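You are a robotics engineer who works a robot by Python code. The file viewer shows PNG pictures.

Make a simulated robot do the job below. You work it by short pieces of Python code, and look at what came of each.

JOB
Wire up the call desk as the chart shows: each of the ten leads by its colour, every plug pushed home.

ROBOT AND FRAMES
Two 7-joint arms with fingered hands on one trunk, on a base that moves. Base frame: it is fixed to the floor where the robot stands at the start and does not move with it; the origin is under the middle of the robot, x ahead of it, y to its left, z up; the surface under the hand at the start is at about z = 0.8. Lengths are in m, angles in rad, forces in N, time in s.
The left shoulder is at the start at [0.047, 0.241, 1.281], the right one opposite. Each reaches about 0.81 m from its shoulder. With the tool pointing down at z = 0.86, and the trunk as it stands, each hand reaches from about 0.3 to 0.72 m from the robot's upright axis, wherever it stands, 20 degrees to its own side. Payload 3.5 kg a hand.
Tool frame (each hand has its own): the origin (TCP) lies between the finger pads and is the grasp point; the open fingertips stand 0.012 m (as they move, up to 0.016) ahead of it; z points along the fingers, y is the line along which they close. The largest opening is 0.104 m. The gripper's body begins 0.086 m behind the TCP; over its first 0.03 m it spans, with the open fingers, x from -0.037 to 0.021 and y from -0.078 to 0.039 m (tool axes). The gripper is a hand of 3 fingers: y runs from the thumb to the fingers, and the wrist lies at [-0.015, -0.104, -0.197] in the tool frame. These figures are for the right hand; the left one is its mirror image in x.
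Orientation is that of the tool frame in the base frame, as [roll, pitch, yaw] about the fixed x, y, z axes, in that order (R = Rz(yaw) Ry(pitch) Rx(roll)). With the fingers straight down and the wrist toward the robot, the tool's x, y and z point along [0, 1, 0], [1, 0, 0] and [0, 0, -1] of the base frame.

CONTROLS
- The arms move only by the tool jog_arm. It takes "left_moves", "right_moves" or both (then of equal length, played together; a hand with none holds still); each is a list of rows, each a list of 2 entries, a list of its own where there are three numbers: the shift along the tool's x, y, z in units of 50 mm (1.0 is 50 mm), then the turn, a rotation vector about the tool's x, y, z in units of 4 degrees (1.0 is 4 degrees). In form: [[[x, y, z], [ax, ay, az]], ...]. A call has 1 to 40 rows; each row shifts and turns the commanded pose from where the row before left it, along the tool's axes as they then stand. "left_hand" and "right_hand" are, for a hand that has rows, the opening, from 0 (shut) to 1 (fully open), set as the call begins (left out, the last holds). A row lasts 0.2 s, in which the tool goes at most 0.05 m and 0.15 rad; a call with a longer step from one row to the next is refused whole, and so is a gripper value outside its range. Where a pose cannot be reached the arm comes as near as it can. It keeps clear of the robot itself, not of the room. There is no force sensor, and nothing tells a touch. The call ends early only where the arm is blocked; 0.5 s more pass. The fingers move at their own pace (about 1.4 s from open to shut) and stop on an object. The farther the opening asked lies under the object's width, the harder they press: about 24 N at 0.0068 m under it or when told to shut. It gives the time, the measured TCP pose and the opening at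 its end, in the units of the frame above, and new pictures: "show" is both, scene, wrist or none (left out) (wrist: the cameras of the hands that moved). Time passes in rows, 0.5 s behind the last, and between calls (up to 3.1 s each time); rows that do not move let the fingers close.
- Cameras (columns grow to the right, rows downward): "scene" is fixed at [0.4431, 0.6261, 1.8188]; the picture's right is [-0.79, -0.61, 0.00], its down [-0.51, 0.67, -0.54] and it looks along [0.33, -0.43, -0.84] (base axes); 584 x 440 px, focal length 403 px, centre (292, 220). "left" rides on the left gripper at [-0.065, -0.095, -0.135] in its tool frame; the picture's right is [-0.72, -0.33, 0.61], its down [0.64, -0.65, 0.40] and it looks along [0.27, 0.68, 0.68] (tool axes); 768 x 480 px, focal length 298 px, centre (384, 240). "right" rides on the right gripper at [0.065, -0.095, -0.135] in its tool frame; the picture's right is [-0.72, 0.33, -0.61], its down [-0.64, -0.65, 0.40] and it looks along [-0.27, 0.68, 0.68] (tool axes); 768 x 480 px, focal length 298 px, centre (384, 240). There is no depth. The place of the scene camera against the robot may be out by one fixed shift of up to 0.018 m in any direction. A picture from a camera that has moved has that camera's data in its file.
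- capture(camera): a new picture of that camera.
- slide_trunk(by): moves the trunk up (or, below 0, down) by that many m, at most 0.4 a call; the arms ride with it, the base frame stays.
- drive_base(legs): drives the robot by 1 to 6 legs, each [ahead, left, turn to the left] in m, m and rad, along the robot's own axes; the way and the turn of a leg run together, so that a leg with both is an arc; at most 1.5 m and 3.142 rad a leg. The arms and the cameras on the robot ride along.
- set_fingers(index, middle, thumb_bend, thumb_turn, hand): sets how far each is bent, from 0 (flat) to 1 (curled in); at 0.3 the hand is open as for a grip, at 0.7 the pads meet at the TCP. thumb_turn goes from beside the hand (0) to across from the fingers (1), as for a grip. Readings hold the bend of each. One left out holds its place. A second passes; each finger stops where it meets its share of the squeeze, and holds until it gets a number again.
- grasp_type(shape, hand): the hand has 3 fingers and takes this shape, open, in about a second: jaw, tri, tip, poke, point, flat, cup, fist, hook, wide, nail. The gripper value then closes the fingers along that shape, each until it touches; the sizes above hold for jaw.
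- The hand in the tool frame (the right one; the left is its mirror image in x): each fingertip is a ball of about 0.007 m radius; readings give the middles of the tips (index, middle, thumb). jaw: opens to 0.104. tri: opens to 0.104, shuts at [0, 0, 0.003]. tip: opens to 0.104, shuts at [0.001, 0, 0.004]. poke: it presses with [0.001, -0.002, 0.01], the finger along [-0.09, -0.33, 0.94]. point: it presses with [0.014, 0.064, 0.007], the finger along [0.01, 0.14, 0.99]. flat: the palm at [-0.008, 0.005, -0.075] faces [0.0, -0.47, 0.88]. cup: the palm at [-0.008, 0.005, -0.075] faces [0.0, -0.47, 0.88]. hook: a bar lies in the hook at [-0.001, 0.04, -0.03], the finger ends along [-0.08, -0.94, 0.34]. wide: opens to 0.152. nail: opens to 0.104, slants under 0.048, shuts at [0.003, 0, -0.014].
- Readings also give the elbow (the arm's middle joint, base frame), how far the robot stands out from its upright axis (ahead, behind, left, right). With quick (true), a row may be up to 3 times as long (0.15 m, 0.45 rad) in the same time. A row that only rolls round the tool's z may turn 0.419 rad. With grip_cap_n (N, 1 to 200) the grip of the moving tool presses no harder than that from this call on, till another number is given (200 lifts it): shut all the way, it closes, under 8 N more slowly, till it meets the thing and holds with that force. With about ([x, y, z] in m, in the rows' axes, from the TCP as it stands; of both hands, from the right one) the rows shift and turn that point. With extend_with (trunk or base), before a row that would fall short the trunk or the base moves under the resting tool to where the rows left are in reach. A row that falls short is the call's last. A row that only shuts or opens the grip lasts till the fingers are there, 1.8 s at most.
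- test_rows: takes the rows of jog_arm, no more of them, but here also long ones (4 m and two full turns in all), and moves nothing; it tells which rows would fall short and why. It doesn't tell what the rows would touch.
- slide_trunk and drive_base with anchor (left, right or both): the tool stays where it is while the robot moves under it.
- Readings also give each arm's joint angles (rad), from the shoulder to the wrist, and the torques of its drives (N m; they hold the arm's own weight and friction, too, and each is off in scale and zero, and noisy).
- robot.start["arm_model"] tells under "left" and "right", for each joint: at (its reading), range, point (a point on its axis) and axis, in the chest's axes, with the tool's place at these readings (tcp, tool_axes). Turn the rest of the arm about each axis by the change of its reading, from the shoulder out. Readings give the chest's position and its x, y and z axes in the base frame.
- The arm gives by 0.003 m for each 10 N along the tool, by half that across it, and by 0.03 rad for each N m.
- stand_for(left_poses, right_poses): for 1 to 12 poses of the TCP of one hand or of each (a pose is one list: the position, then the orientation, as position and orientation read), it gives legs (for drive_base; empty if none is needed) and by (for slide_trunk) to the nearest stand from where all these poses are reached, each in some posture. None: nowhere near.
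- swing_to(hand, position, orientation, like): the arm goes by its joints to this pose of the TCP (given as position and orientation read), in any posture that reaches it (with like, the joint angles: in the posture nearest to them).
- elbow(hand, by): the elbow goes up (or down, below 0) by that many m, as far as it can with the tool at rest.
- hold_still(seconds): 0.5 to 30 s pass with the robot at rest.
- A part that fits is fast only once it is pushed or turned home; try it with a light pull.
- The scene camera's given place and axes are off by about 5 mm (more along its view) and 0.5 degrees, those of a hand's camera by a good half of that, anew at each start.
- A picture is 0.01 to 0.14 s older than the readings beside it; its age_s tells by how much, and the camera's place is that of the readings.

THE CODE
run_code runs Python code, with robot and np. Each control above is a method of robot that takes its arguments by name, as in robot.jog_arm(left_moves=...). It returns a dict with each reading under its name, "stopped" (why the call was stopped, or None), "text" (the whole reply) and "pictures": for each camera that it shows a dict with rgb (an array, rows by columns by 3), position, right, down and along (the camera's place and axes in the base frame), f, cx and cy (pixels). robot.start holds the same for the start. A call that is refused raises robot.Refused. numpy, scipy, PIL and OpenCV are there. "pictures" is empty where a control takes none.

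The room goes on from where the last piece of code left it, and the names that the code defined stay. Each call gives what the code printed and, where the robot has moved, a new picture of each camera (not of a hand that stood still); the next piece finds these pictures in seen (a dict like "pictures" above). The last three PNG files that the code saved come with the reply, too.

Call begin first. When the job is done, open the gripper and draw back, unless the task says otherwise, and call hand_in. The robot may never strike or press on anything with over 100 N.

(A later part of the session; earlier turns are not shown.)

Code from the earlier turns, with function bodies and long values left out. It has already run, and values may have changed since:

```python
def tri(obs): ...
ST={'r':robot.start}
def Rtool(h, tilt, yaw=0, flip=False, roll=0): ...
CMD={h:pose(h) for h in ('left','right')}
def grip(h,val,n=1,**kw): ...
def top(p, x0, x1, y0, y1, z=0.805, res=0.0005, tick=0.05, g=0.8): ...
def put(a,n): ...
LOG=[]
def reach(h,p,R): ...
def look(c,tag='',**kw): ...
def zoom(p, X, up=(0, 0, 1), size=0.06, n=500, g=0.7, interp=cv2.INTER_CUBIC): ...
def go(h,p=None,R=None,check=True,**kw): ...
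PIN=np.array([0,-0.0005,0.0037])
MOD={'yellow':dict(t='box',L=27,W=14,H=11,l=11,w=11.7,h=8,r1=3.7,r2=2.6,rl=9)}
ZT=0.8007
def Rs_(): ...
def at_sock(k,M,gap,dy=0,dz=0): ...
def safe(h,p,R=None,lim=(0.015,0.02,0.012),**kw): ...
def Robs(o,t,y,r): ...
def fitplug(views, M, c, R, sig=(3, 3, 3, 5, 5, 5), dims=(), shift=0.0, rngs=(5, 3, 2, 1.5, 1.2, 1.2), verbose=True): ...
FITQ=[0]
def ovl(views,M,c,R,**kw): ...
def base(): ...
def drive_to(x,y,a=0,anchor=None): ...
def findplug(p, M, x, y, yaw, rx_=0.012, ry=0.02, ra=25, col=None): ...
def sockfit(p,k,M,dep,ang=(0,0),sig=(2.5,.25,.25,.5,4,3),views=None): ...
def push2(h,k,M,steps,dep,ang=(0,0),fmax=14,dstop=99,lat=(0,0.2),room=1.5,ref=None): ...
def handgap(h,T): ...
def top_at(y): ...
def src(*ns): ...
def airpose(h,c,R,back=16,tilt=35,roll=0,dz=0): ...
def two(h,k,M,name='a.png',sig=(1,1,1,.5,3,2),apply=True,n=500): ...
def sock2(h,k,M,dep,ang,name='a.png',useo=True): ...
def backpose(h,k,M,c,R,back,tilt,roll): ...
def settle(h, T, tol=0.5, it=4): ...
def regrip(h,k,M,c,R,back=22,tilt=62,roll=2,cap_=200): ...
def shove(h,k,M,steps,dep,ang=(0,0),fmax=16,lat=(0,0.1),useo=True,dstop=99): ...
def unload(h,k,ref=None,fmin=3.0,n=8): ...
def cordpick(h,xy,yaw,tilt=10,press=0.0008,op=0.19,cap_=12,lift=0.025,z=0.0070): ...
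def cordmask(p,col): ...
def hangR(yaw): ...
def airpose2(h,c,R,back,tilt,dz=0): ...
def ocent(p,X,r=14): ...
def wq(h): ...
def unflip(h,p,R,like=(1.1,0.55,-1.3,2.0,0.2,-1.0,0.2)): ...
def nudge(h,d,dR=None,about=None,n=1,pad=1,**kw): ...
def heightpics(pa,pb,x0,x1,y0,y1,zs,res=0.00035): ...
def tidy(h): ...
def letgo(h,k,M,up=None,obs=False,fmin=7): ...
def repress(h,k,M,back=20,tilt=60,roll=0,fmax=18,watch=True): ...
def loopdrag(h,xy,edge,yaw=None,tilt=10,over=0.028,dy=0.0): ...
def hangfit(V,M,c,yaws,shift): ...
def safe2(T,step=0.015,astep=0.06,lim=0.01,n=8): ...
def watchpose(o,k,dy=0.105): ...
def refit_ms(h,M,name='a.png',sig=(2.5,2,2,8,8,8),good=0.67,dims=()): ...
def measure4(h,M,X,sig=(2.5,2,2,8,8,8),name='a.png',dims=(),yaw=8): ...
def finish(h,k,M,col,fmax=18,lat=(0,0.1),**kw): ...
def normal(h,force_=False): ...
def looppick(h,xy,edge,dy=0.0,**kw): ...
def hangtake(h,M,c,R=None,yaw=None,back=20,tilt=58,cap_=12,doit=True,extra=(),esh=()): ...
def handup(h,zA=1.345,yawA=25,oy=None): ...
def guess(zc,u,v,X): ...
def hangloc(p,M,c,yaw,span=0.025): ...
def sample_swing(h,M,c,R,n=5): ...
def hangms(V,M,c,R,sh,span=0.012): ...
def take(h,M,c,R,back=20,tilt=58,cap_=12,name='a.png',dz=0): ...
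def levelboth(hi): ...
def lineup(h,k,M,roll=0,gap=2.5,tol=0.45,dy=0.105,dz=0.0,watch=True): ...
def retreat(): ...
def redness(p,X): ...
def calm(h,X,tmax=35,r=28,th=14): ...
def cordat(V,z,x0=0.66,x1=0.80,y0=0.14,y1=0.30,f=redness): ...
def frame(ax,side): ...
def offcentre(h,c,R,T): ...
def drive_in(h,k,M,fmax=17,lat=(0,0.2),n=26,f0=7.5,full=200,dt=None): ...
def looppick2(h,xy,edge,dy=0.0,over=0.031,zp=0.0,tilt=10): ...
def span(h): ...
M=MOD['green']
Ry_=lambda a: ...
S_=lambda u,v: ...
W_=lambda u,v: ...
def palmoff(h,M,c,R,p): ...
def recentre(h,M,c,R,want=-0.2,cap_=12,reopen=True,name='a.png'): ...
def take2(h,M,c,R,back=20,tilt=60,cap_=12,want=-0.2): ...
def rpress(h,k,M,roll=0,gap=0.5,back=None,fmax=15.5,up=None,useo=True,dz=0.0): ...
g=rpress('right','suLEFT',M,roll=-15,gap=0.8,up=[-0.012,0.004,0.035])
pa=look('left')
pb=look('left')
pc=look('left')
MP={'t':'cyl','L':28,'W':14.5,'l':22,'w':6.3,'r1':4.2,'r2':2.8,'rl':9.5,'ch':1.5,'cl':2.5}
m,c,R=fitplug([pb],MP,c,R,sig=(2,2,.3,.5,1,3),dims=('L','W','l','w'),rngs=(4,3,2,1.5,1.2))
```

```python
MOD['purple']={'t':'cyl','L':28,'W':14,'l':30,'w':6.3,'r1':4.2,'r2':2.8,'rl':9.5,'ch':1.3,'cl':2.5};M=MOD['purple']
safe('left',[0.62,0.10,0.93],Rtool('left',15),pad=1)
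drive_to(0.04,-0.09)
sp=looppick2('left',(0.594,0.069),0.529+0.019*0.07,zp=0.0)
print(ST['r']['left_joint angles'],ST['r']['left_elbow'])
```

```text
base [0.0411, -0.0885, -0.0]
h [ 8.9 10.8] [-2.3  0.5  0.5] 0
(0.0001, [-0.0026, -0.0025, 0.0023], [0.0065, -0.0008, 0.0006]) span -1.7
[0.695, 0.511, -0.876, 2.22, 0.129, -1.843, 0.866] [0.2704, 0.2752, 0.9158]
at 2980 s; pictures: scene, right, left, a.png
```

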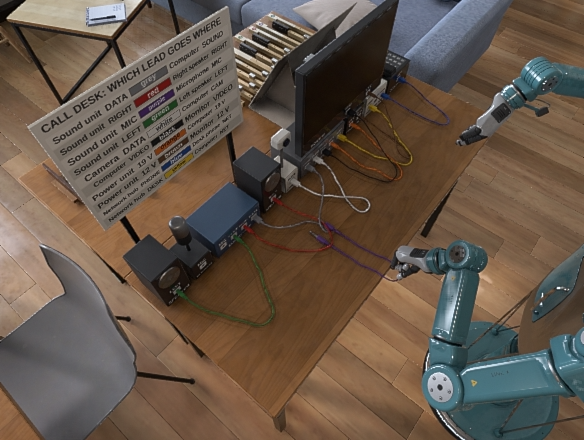

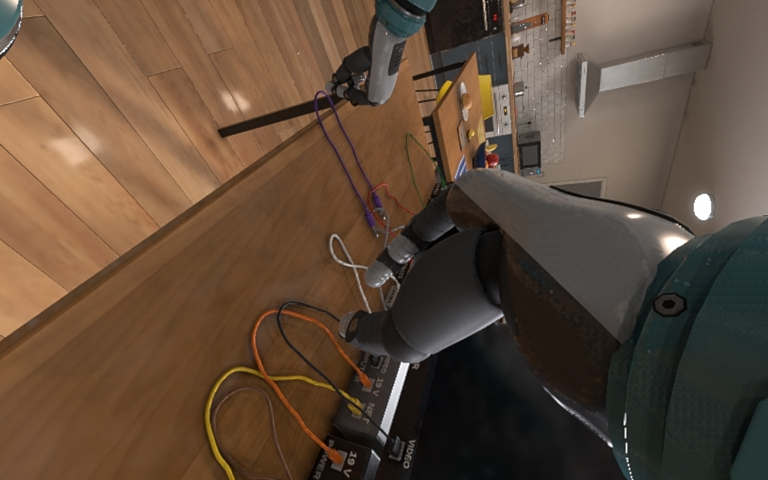

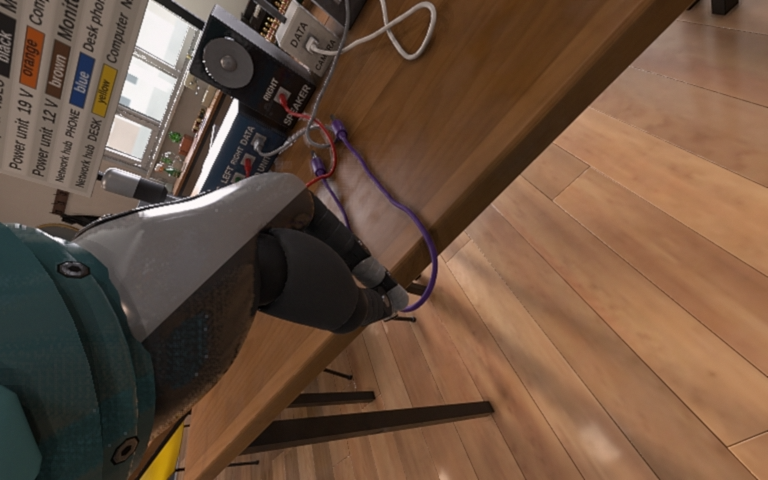

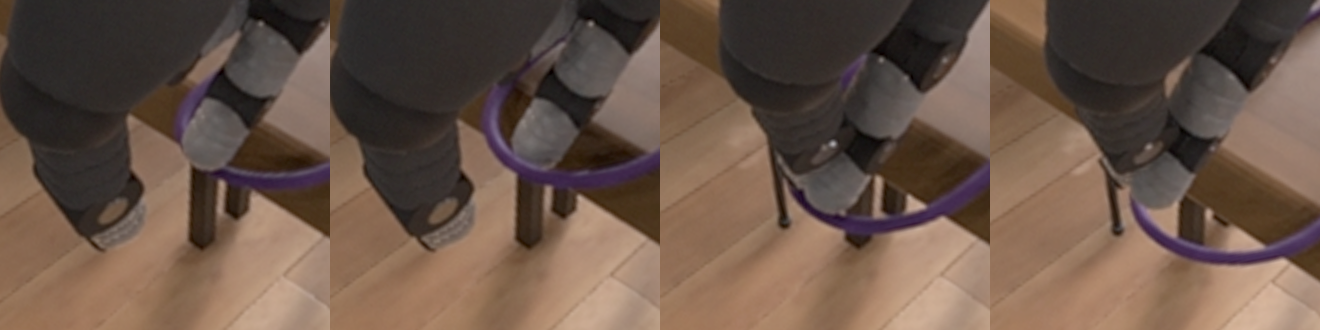

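```python
grip('left',0.2,n=4,grip_cap_n=200);go('left',CMD['left'][0]+[0,0,0.012],step=0.008,pad=1);pa=look('left')
safe('right',[0.56,-0.10,0.87],Robs('right',30,10,0),pad=1);pb=look('right');print(pa['nk'],pb['nk'],wq('left'))
put(heightpics(pa,pb,0.55,0.47,0.115,0.025,[-0.005,-0.002,0.001,0.004],res=0.0003),'a.png')
```

```text
0 0 (0.0195, [0.0002, 0.0178, 0.0034], [0.0005, -0.0181, 0.0023])
at 2986 s; pictures: scene, right, left, a.png
```

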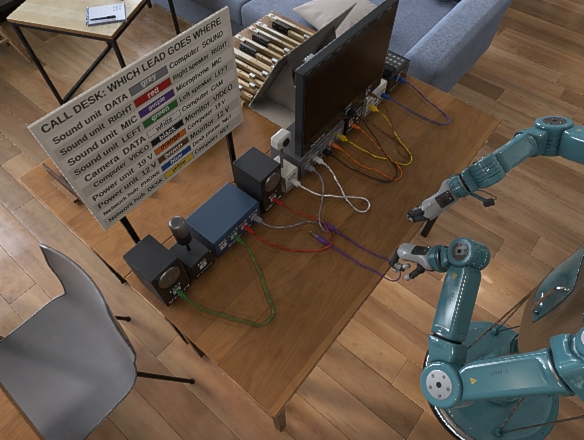

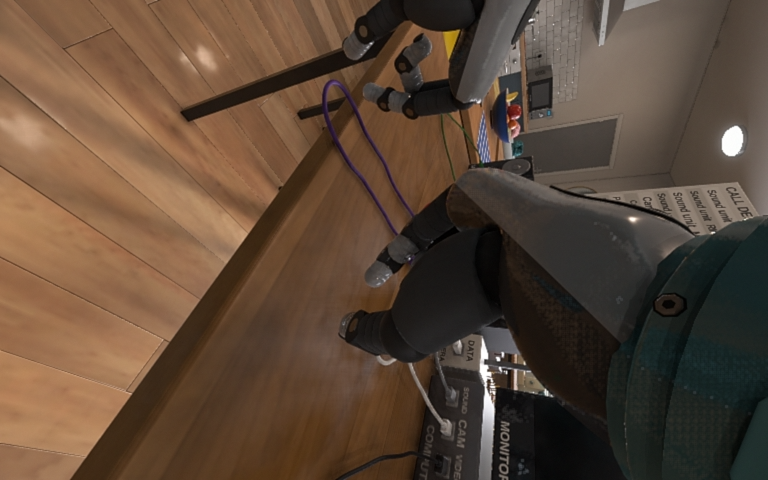

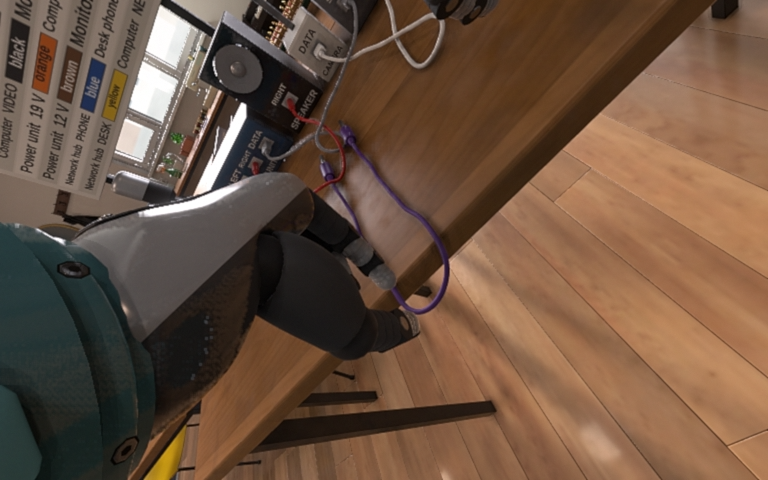

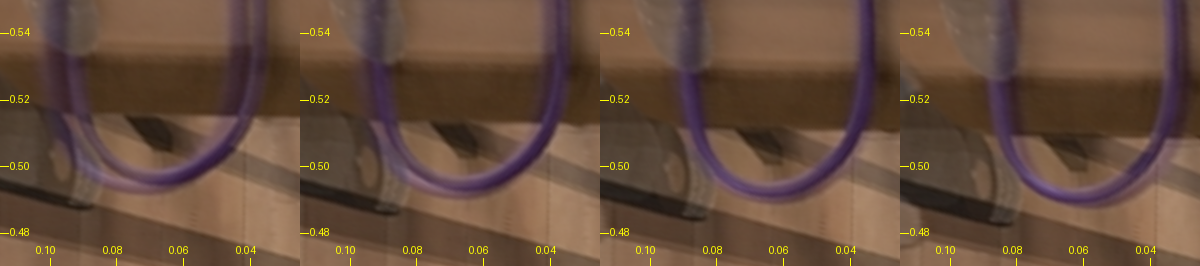

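```python
Rg=CMD['left'][1];P=np.array([0.4915,0.063,ZT-0.0018])-Rg@PIN
go('left',P+[0,0,0.02],step=0.008,pad=1,grip=0.18);go('left',P,step=0.004,pad=1);p0=look('right')
grip('left',0,n=5,grip_cap_n=12);p1=look('right');print(wq('left'),span('left'))
go('left',CMD['left'][0]+[-0.004,0.0,0.022],step=0.006,pad=1);p2=look('right');print(wq('left'),span('left'))
put(np.hstack([zoom(p,[0.492,0.063,ZT+0.005],size=0.08,n=450,g=0.6)['rgb'] for p in(p0,p1,p2)]),'a.png')
```

```text
(0.0, [-0.004, 0.004, 0.0042], [-0.0025, -0.0039, 0.0028]) 7.9
(0.0, [-0.004, 0.004, 0.0042], [-0.0025, -0.0039, 0.0028]) 7.9
at 2993 s; pictures: scene, left, a.png
```

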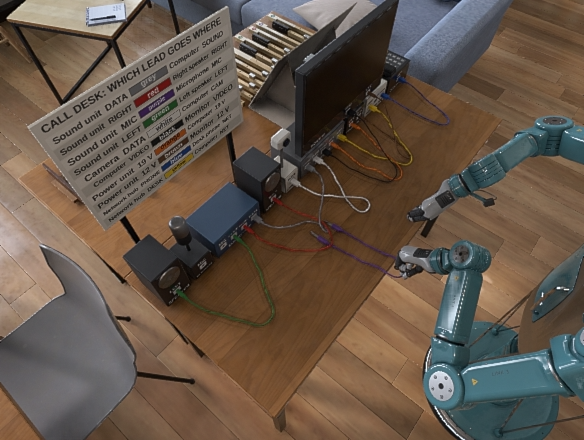

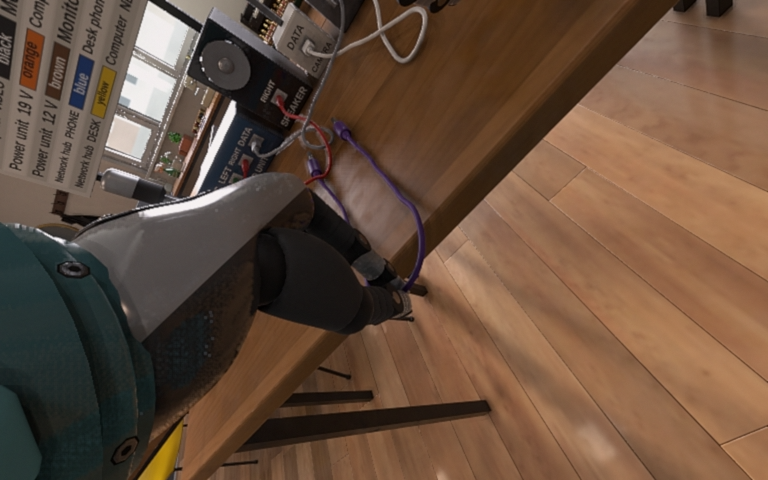

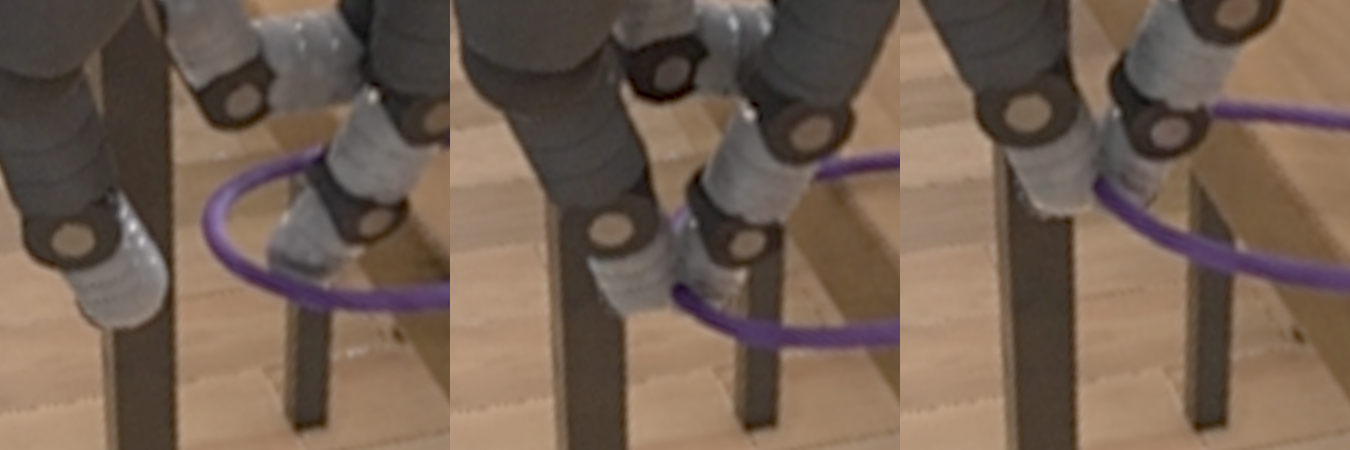

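```python
safe('right',[0.66,-0.08,0.90],Robs('right',30,10,0),pad=1)
b=base();drive_to(b[0]-0.06,b[1],anchor='both');Q=[]
for P in([0.46,0.063,0.85],[0.43,0.063,0.88],[0.425,0.063,0.92]):
    ok,t=reach('left',np.array(P),CMD['left'][1])
    if not ok:print(t[:200]);break
    go('left',P,step=0.005,pad=1);Q.append(look('right'));print(span('left'),ST['r']['left_joint angles'])
put(np.hstack([zoom(p,[0.71,0.08,0.81],size=0.2,n=450,g=0.6)['rgb'] for p in Q]),'a.png')
```

```text
base [-0.0196, -0.092, 0.001]
7.9 [0.773, 0.464, -0.833, 2.157, 0.18, -1.866, 0.82]
7.9 [0.843, 0.496, -0.873, 2.297, 0.258, -2.009, 0.906]
7.9 [1.192, 0.616, -1.096, 2.342, 0.586, -2.011, 1.197]
at 3003 s; pictures: scene, right, left, a.png
```

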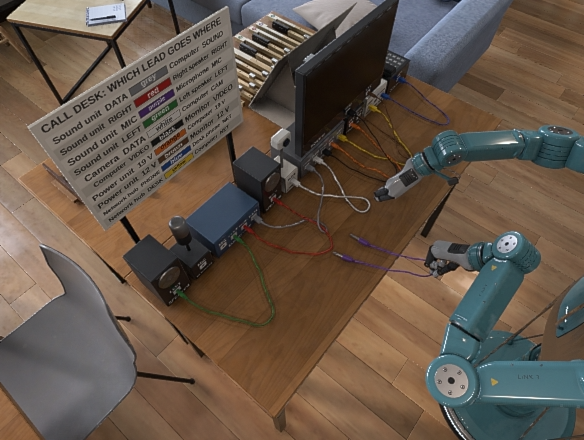

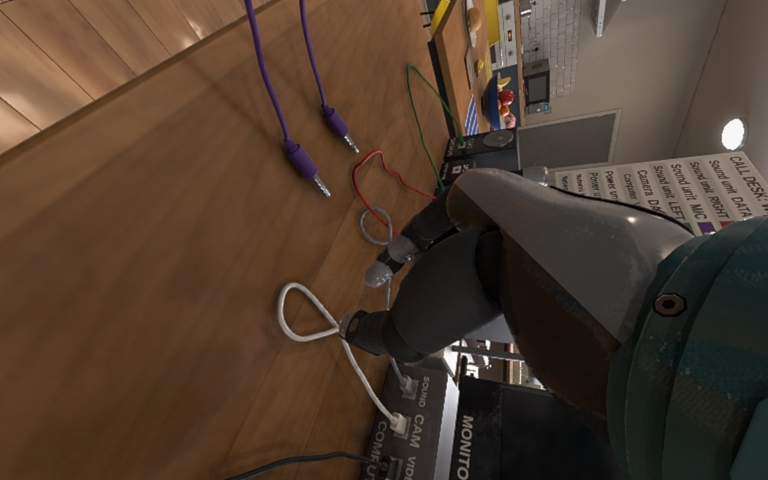

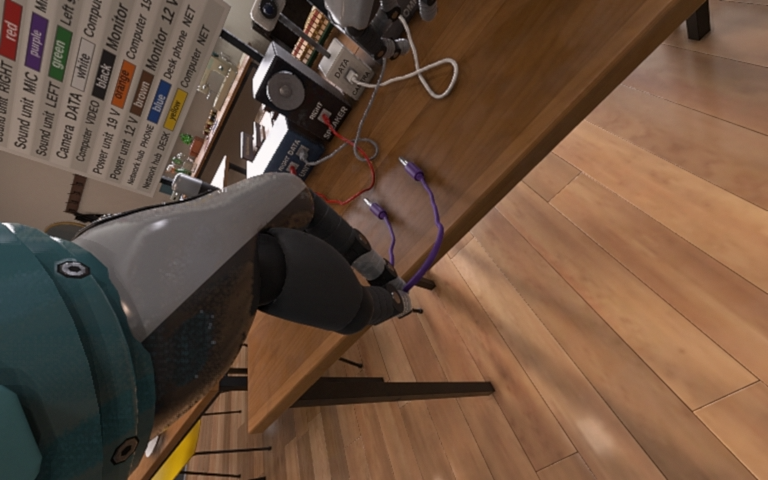

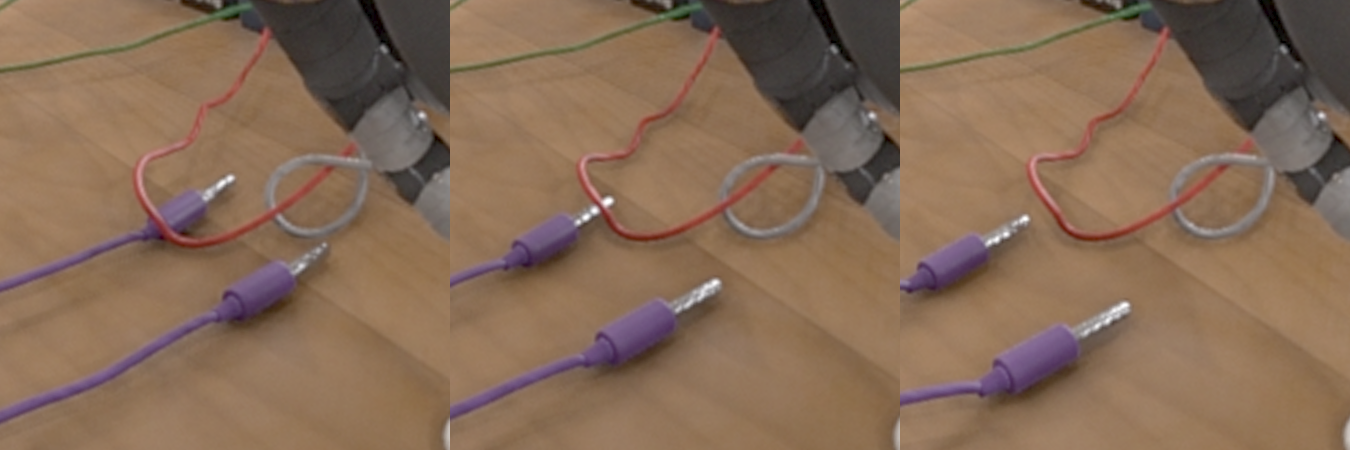

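```python
safe('right',[0.56,-0.20,0.98],Robs('right',30,15,0))
for P,R_ in(([0.47,0.065,0.98],Rtool('left',12,yaw=75)),([0.54,0.07,1.035],Rtool('left',15,yaw=60)),([0.60,0.07,1.08],Rtool('left',20,yaw=40)),([0.61,0.06,1.15],Rtool('left',22,yaw=20))):
    safe('left',P,R_,step=0.007,astep=0.04,pad=1);print(span('left'),ST['r']['left_joint angles'])
p=look('right');put(np.hstack([zoom(p,CMD['left'][0]+[0,0,-0.13],size=0.4,n=600,g=0.6)['rgb'],zoom(look('left'),CMD['left'][0],size=0.08,n=600,g=0.6)['rgb']]),'a.png')
```

```text
7.9 [1.48, 0.71, -1.154, 2.213, 0.867, -1.749, 0.958]
7.9 [1.593, 0.675, -1.084, 1.908, 1.016, -1.564, 0.476]
7.9 [1.691, 0.609, -1.059, 1.59, 1.192, -1.398, -0.087]
7.9 [1.81, 0.511, -0.965, 1.314, 1.433, -1.459, -0.578]
at 3016 s; pictures: scene, right, left, a.png
```

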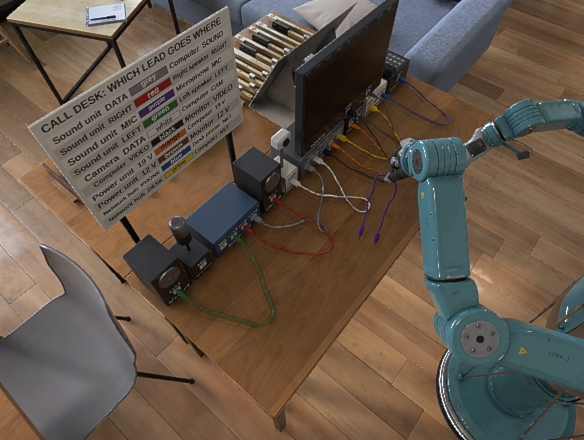

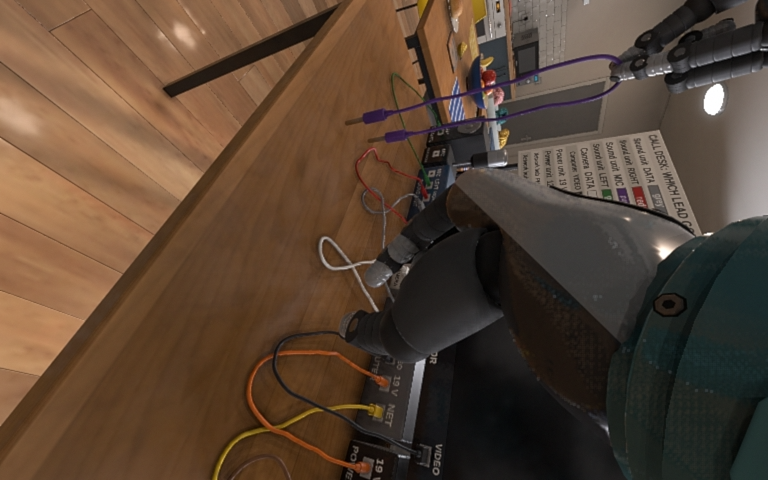

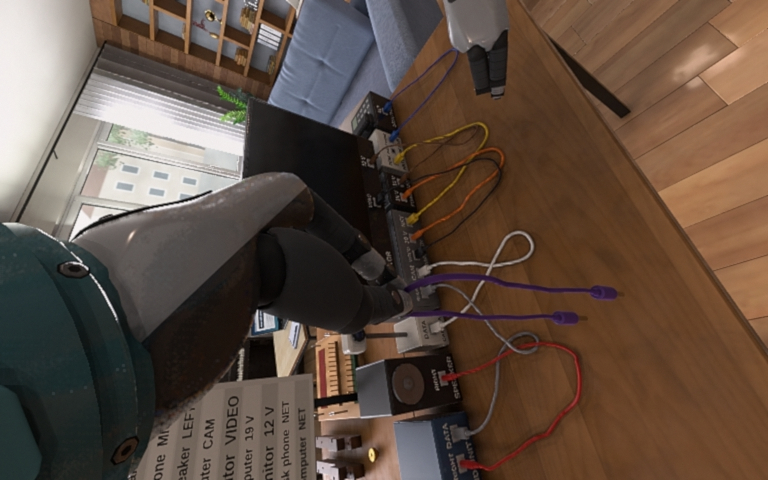

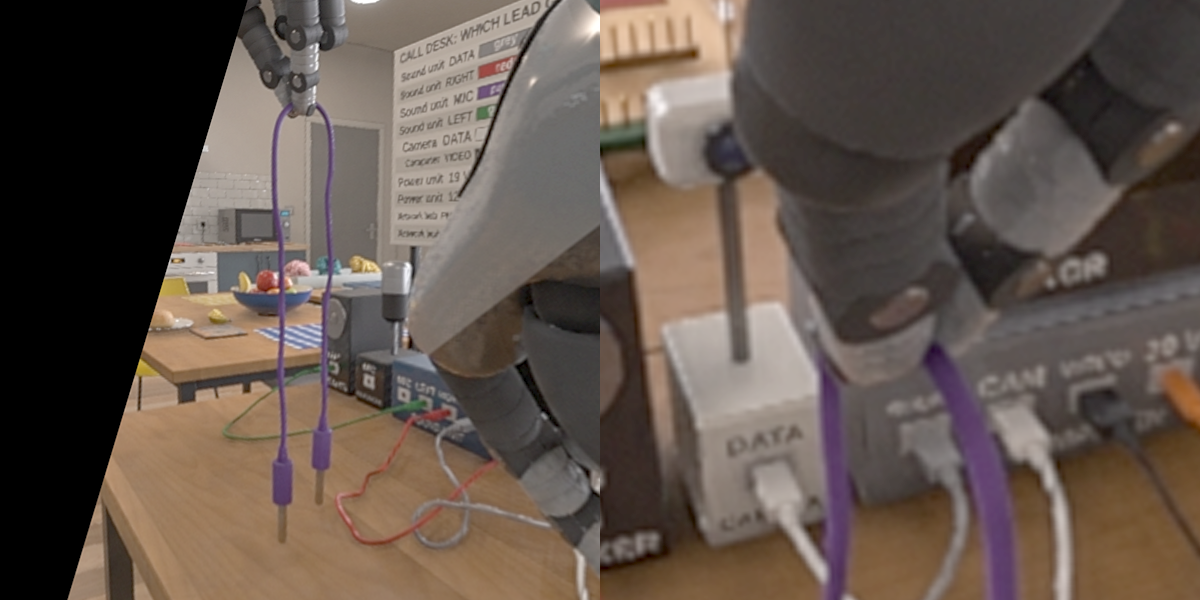

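```python
safe('left',[0.61,0.05,1.19],Rtool('left',25,yaw=5),step=0.007,astep=0.04,pad=1)
safe('right',[0.48,-0.27,1.0],Robs('right',30,15,0))
b=base();drive_to(0.15,0.0,anchor='left');print(span('left'),ST['r']['left_joint angles'],CMD['left'][0],CMD['right'][0])
safe('left',[0.61,0.04,1.19],Rtool('left',25,yaw=-5),step=0.007,astep=0.04,pad=1)
drive_to(0.20,0.17);drive_to(0.24,0.32);print(base(),CMD['left'][0],CMD['right'][0])
safe('right',[0.745,CMD['left'][0][1]-0.17,0.96],Robs('right',30,15,0),pad=2)
X=CMD['left'][0]+[0,0,-0.28];calm('right',X,tmax=40,r=40);pr=look('right');zc=zoom(pr,X,size=0.16,n=640,g=0.55);put(zc['rgb'],'a.png');print(pr['nk'],span('left'))
```

```text
base [0.1469, 0.0006, -0.003]
9.3 [1.88, 0.496, -0.904, 1.885, 1.576, -1.539, -0.194] [0.6106 0.0485 1.1886] [ 0.6469 -0.1803  0.9992]
base [0.2031, 0.1748, 0.0]
base [0.2365, 0.315, 0.002]
[0.2365 0.315  0.002 ] [0.7002 0.3562 1.1908] [0.7368 0.1351 1.0004]
  t 3 change 59.7
  t 11 change 11.6
13 10.6
at 3044 s; pictures: scene, right, left, a.png
```

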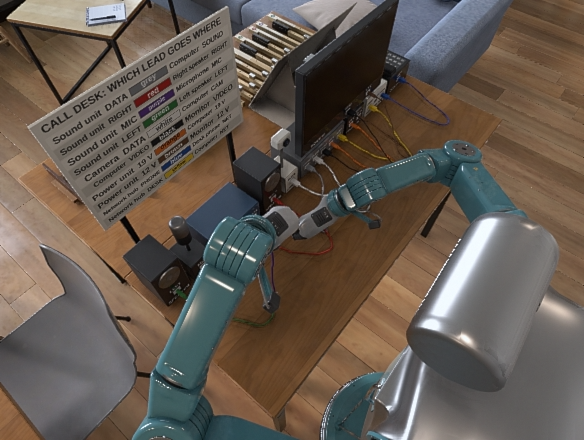

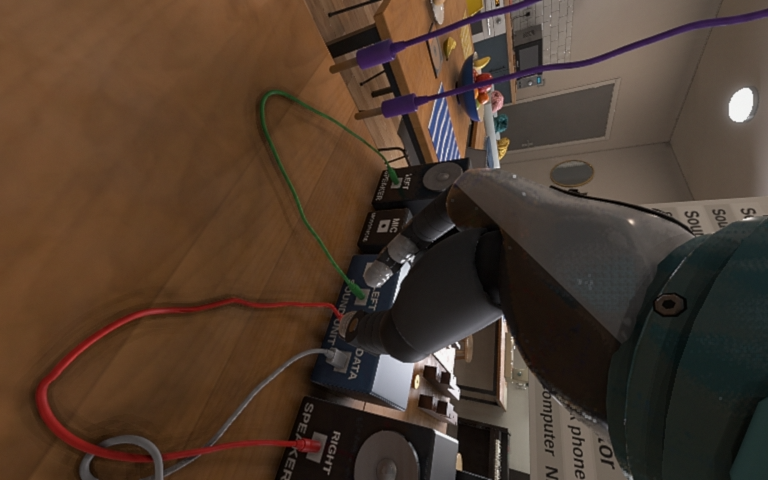

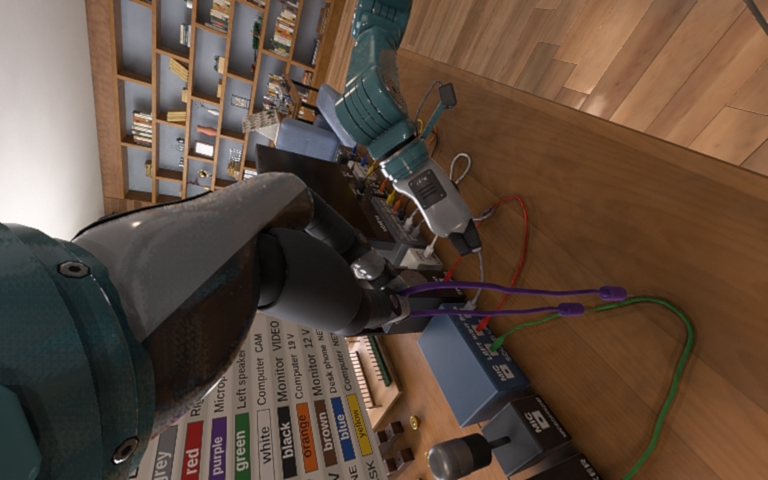

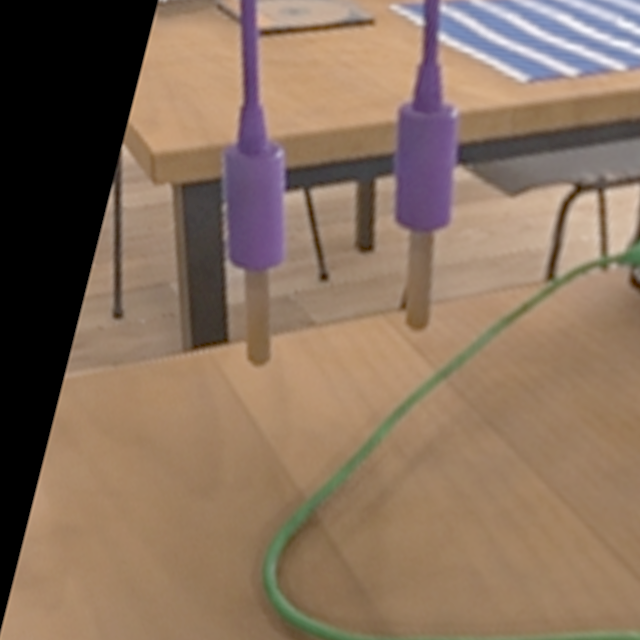

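```python
M.update(l=25);pl=look('left')
c,R=hangloc(pr,M,guess(zc,257,265,X),[-85])
m,c,R=fitplug([pr,pl],M,c,R,sig=(3,3,3,.5,3,3),shift=[0,1.2],dims=('L','W','l','w'),rngs=(5,4,3,2,1.5,1.2));put(ovl([pr,pl],m,c,R,n=500,size=0.08,g=0.6),'c.png')
for k_ in('L','W','l','w'):M[k_]=round(float(m[k_]),1)
c,R=hangtake('right',M,c,R,back=19,tilt=60,cap_=12,doit=False,extra=[pr],esh=[0.8]);print(M)
```

```text
hang at [0.6897 0.3725 0.9225] yaw -85 q 0.63
fit c [0.6906 0.3756 0.9208] rpy [ -25.3   85.  -110.3] n 302 q 0.55 sd [0.5 0.5 1.  0.  0.7 0.4] {'L': 29.2, 'W': 15.5, 'l': 29.4, 'w': 6.2} sh [0.  0.8]
fit c [0.6906 0.3755 0.9208] rpy [ -25.    84.8 -110. ] n 201 q 0.73 sd [0.5 0.6 1.2 0.  1.  0.5] {} sh [0.]
fit c [0.6905 0.3748 0.9211] rpy [ -25.    85.3 -110. ] n 361 q 0.44 sd [0.8 0.6 0.5 0.  0.7 0.4] {} sh [0.  0.2]
fit c [0.6911 0.3749 0.9213] rpy [ -25.2   85.6 -110.2] n 534 q 0.32 sd [0.7 0.5 0.3 0.  0.5 0.3] {} sh [0.  0.1 0.8]
nk 0 2 q [1.089, 0.326, -1.03, 2.124, 0.586, -1.58, 1.417]
NOT TAKEN
{'t': 'cyl', 'L': 29.2, 'W': 15.5, 'l': 29.4, 'w': 6.2, 'r1': 4.2, 'r2': 2.8, 'rl': 9.5, 'ch': 1.3, 'cl': 2.5}
at 3049 s; pictures: scene, right, c.png, b.png
```

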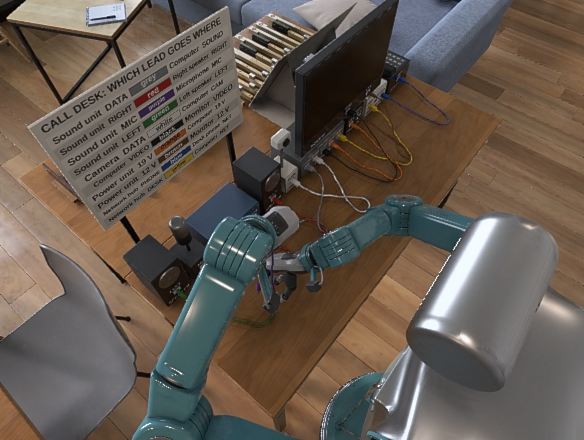

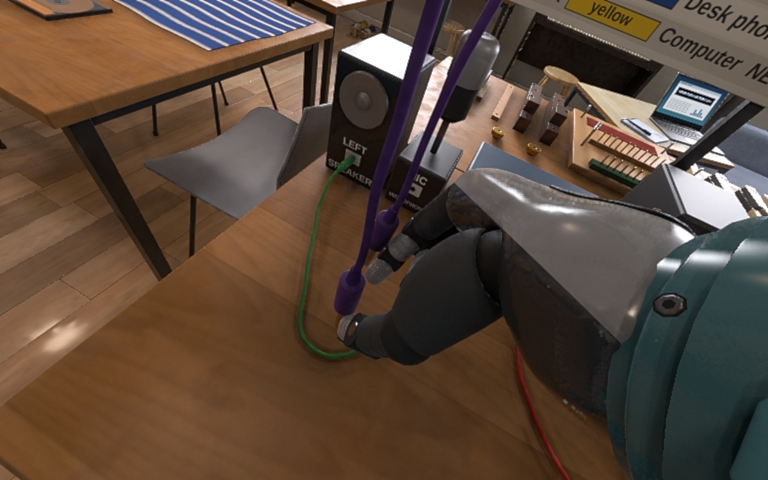

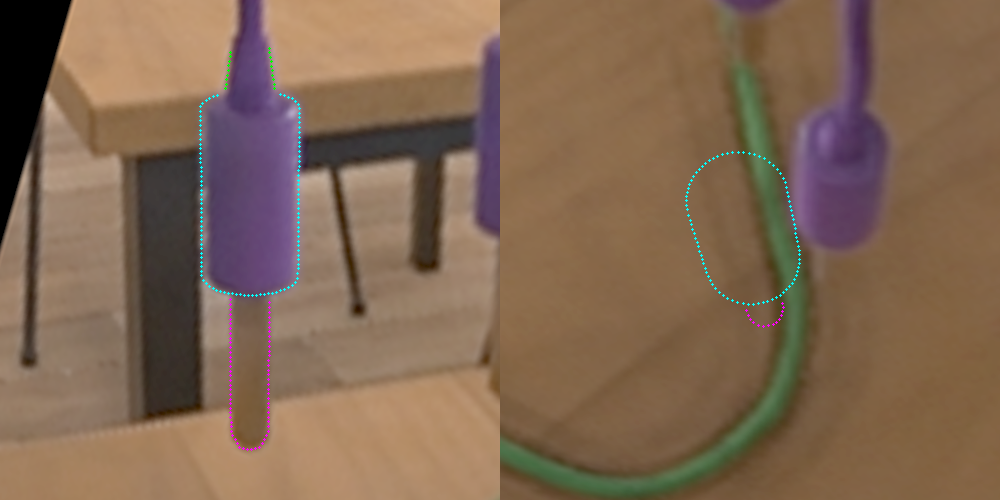

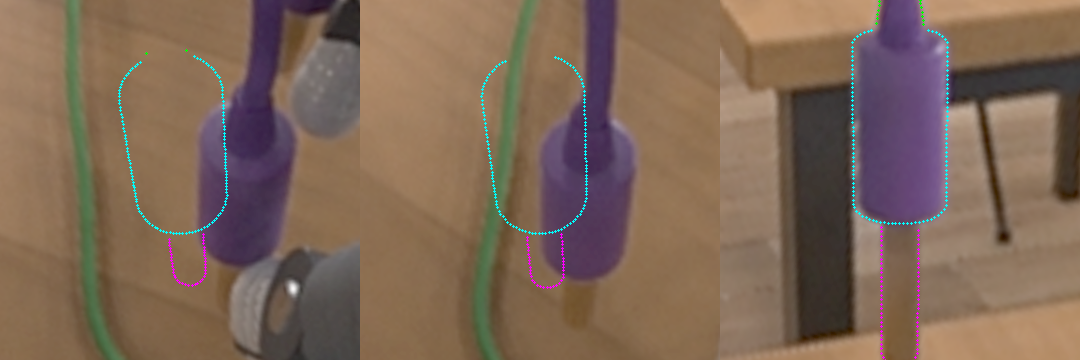

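```python
V=[p for p in LOG[-6:] if p['cam']=='right' and 'tool' in p][-2:]
go('right',CMD['right'][0]+R[:,2]*0.03+[0,0,0.008],step=0.008,pad=3);p3=look('right')
Z1_=[zoom(p,[0.688,0.36,0.925],size=0.1,n=400,g=0.6) for p in (pr,V[0],p3)];put(np.hstack([z['rgb'] for z in Z1_]),'a.png')
```

```text
at 3052 s; pictures: scene, right, a.png
```

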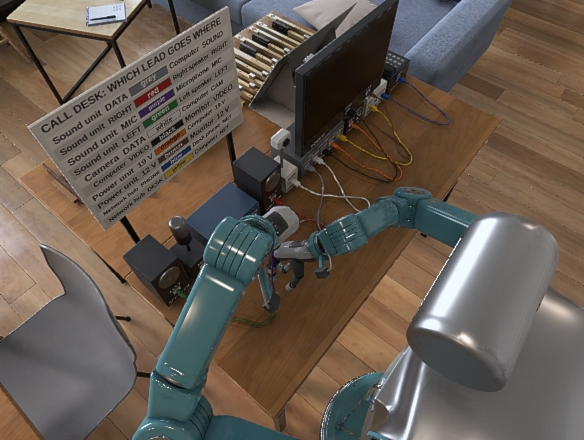

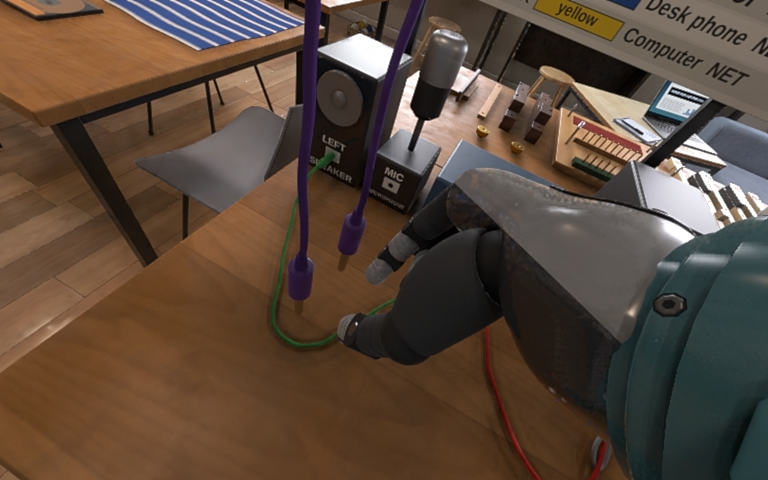

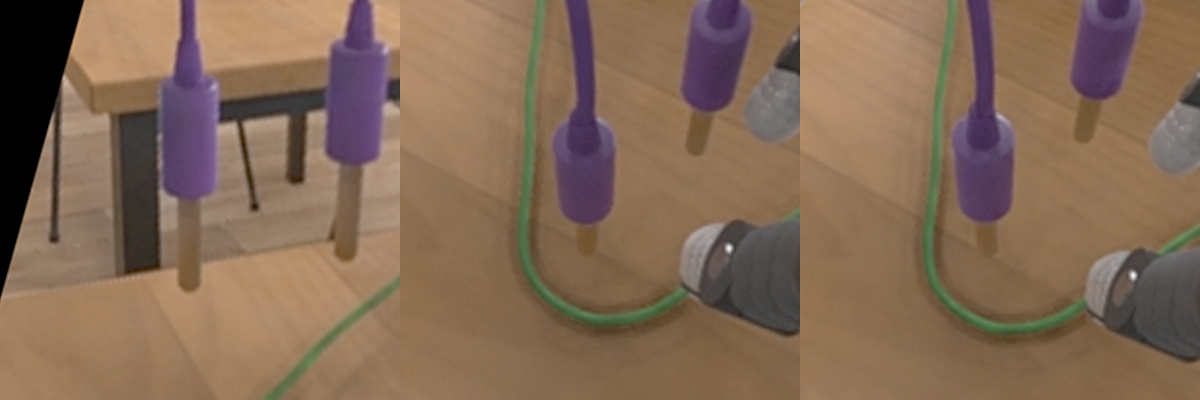

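```python
Xt,res=tri([(Z1_[0],189,290),(Z1_[1],188,253),(Z1_[2],188,254)]);print(Xt,res)
M.update(L=28,W=14.5,l=27,w=6.0)
c=Xt+[0,0,0.027];R=hangR(-85)
m,c,R=fitplug([p3,V[0],pr],M,c,R,sig=(3,3,3,.5,4,4),shift=[0,0.8,1.0],rngs=(5,4,3,2,1.5,1.2))
m,c,R=fitplug([p3,V[0],pr],M,c,R,sig=(3,3,3,.5,4,4),shift=[0,0.8,1.0],dims=('L','W','l','w'),rngs=(3,2,1.5,1.2));put(ovl([p3,V[0],pr],m,c,R,n=430,size=0.08,g=0.6),'c.png')
```

```text
[0.6845 0.3615 0.8984] [0.0010169771549912083, 0.0006846198535278387, 0.0003475668878708304]
fit c [0.6874 0.3639 0.9237] rpy [152.9  89.7  67.9] n 480 q 0.64 sd [0.7 0.3 0.2 0.  0.3 0.3] {} sh [0.  0.7 3. ]
fit c [0.6859 0.363  0.926 ] rpy [ -76.    89.6 -161. ] n 488 q 0.71 sd [1.2 0.6 0.3 0.  0.2 0.3] {'L': 28.4, 'W': 13.7, 'l': 28.9, 'w': 5.8} sh [0.  0.3 0.7]
at 3052 s; pictures: c.png
```

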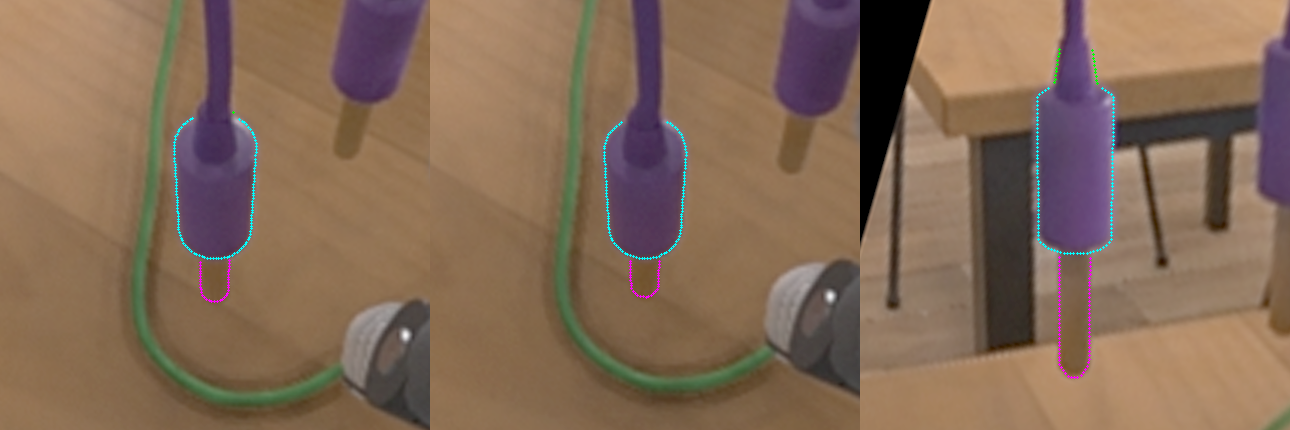

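```python
M.update(L=28.2,W=13.9,l=29.2,w=6.0,r1=3.7,r2=2.5,rl=9)
c,R=hangtake('right',M,c,R,back=19,tilt=58,cap_=12,doit=False,extra=[pr],esh=[0.8])
if FITQ[0]>0.55:c,R=take2('right',M,c,R,back=19,tilt=58,cap_=14)
```

```text
fit c [0.6866 0.3638 0.9269] rpy [ -35.4   88.6 -120.4] n 199 q 0.72 sd [0.6 0.6 1.2 0.  1.  0.5] {} sh [0.]
fit c [0.6864 0.3648 0.9262] rpy [ -58.4   89.4 -143.4] n 352 q 0.71 sd [0.7 0.4 0.3 0.  0.4 0.3] {} sh [0.  0.6]
fit c [0.6865 0.3627 0.9272] rpy [ -74.7   89.7 -159.7] n 515 q 0.69 sd [0.5 0.3 0.1 0.  0.2 0.2] {} sh [0.  1.5 0.3]
nk 0 0 q [1.007, 0.414, -0.974, 2.206, 0.579, -1.475, 1.431]
NOT TAKEN
  toward palm [-1.93 -1.99 -2.03] q 0.81
  toward palm [-0.42 -0.43 -0.5 ] q 0.81
closed: toward palm -0.18 q 0.73 22.3 (0.0083, [0.0007, 0.0098, 0.004], [-0.0005, -0.0125, 0.0032])
at 3062 s; pictures: scene, right, b.png, a.png
```

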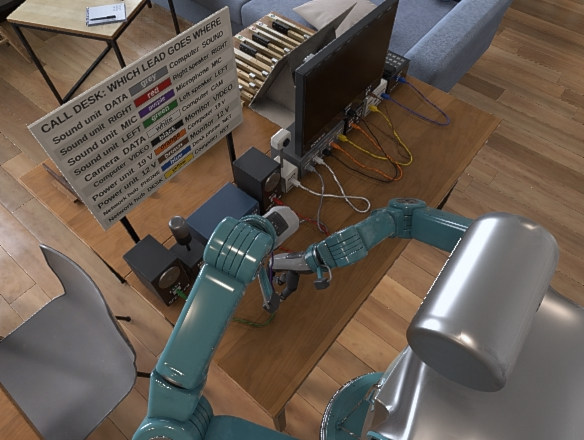

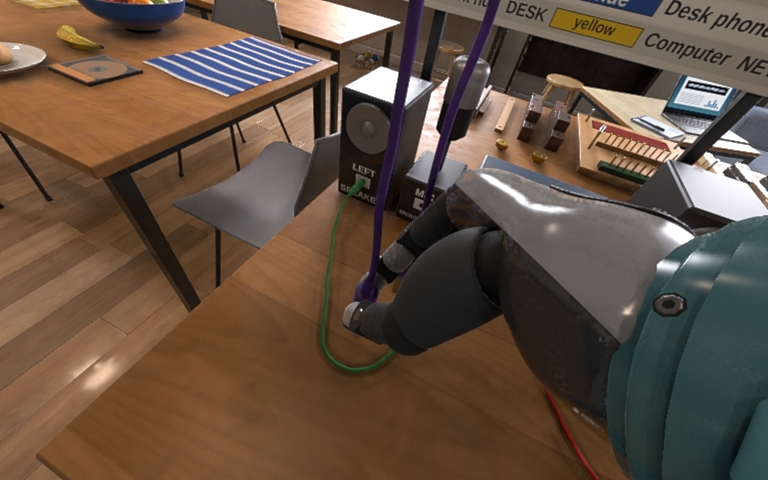

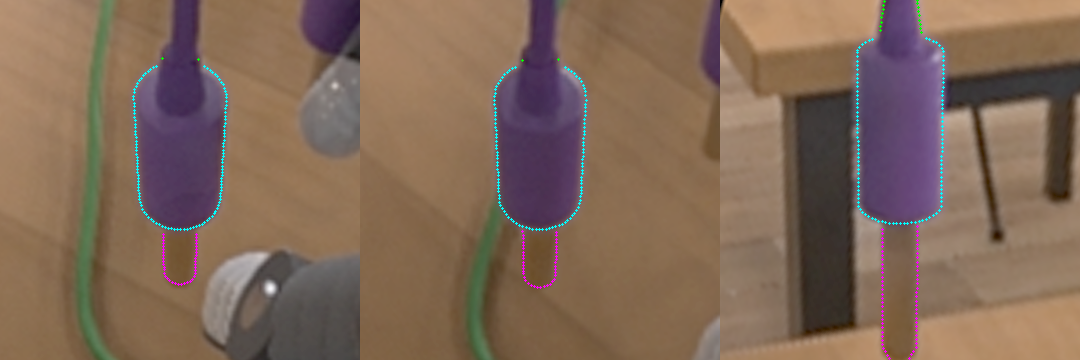

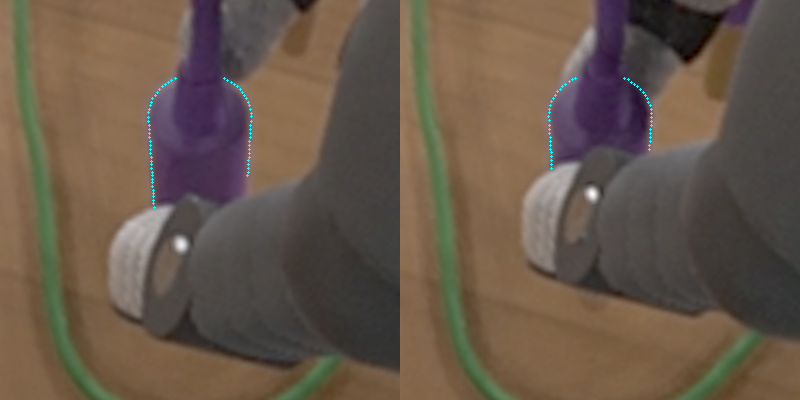

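```python
pr,zc=handup('right',zA=1.36,yawA=25)
```

```text
(0.0083, [0.0007, 0.0098, 0.004], [-0.0005, -0.0125, 0.0032])
  t 2 change 20.8
  t 10 change 17.4
  t 18 change 9.5
(0.0084, [0.0007, 0.0098, 0.004], [0.0005, -0.0134, 0.0035]) [1.063, 0.965, -0.942, 2.279, 0.927, -1.058, -0.36] 6
at 3097 s; pictures: scene, right, left, a.png
```

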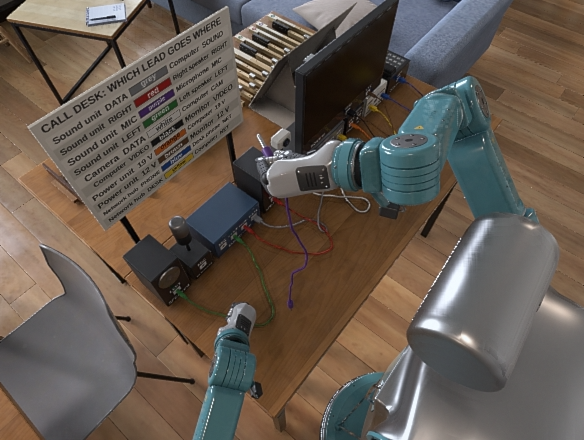

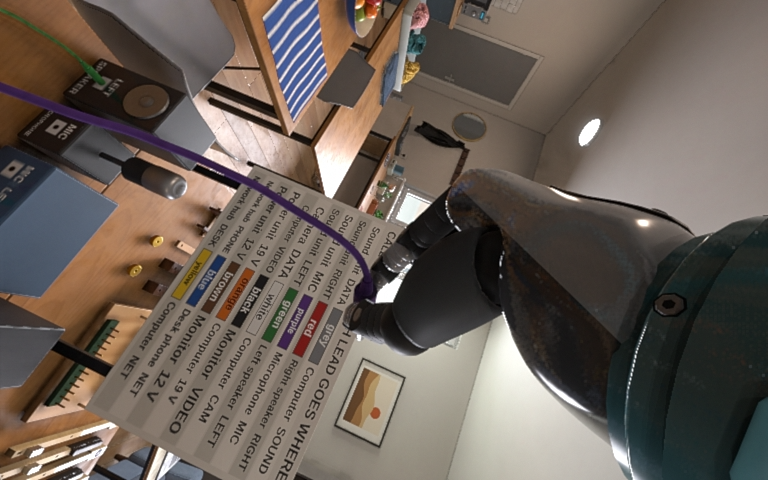

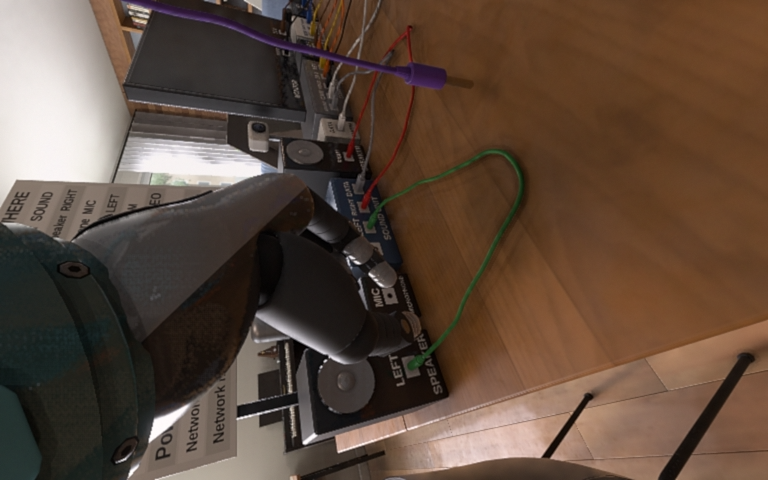

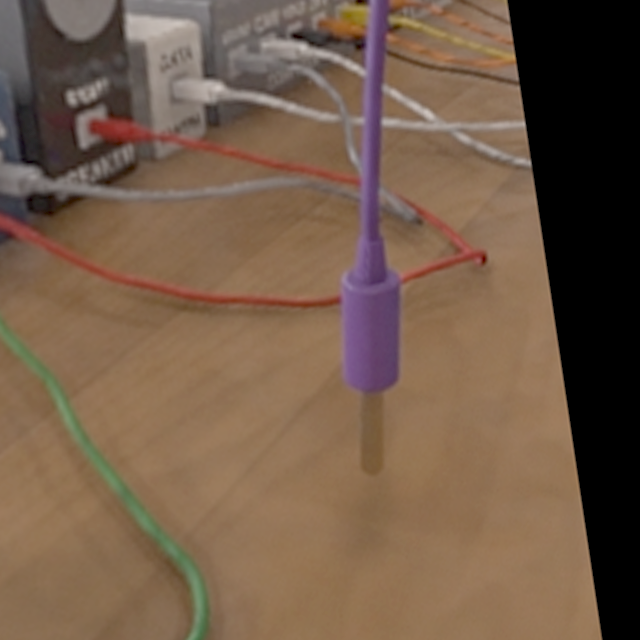

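```python
b=base();X=np.array([0.675+b[0]-0.238,b[1]+0.02,0.89])
c,R=hangloc(pr,M,guess(zc,371,384,X),[85],span=0.033)
c,R=hangtake('left',M,c,R,back=19,tilt=58,cap_=12,doit=False,extra=[pr],esh=[1.2])
if FITQ[0]>0.55:
    c,R=take2('left',M,c,R,back=19,tilt=58,cap_=14)
    if span('left')>20:levelboth('right')
```

```text
hang at [0.6592 0.3358 0.8769] yaw 85 q 0.67
fit c [0.6592 0.3359 0.877 ] rpy [ 146.8   88.  -128.2] n 199 q 0.67 sd [0.7 0.5 1.  0.  1.  0.5] {} sh [0.]
fit c [0.6596 0.3357 0.8766] rpy [ 148.9   87.8 -126.1] n 348 q 0.71 sd [0.8 0.4 0.3 0.  0.3 0.3] {} sh [0.  0.4]
fit c [0.6602 0.3354 0.8773] rpy [ 150.9   87.7 -124.1] n 512 q 0.71 sd [0.6 0.3 0.2 0.  0.2 0.2] {} sh [0.  0.7 1. ]
nk 0 0 q [0.625, 0.611, -0.752, 2.346, 0.559, -1.309, 1.243]
NOT TAKEN
  toward palm [0.46 0.48 0.43] q 0.86
  toward palm [-0.5  -0.57 -0.41] q 0.84
closed: toward palm -0.99 q 0.69 23.9 (0.0081, [-0.0015, 0.0095, 0.0044], [-0.0002, -0.0144, 0.003])
(0.0074, [-0.0014, 0.0101, 0.0044], [-0.002, -0.013, 0.0032]) (0.0084, [0.0007, 0.0098, 0.004], [0.0005, -0.0134, 0.0035]) [1.22, 0.887, -1.107, 2.423, 0.597, -0.977, -0.361] [1.541, 1.143, -1.326, 2.44, 0.782, -0.763, -0.34]
at 3120 s; pictures: scene, right, left, b.png, a.png
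```

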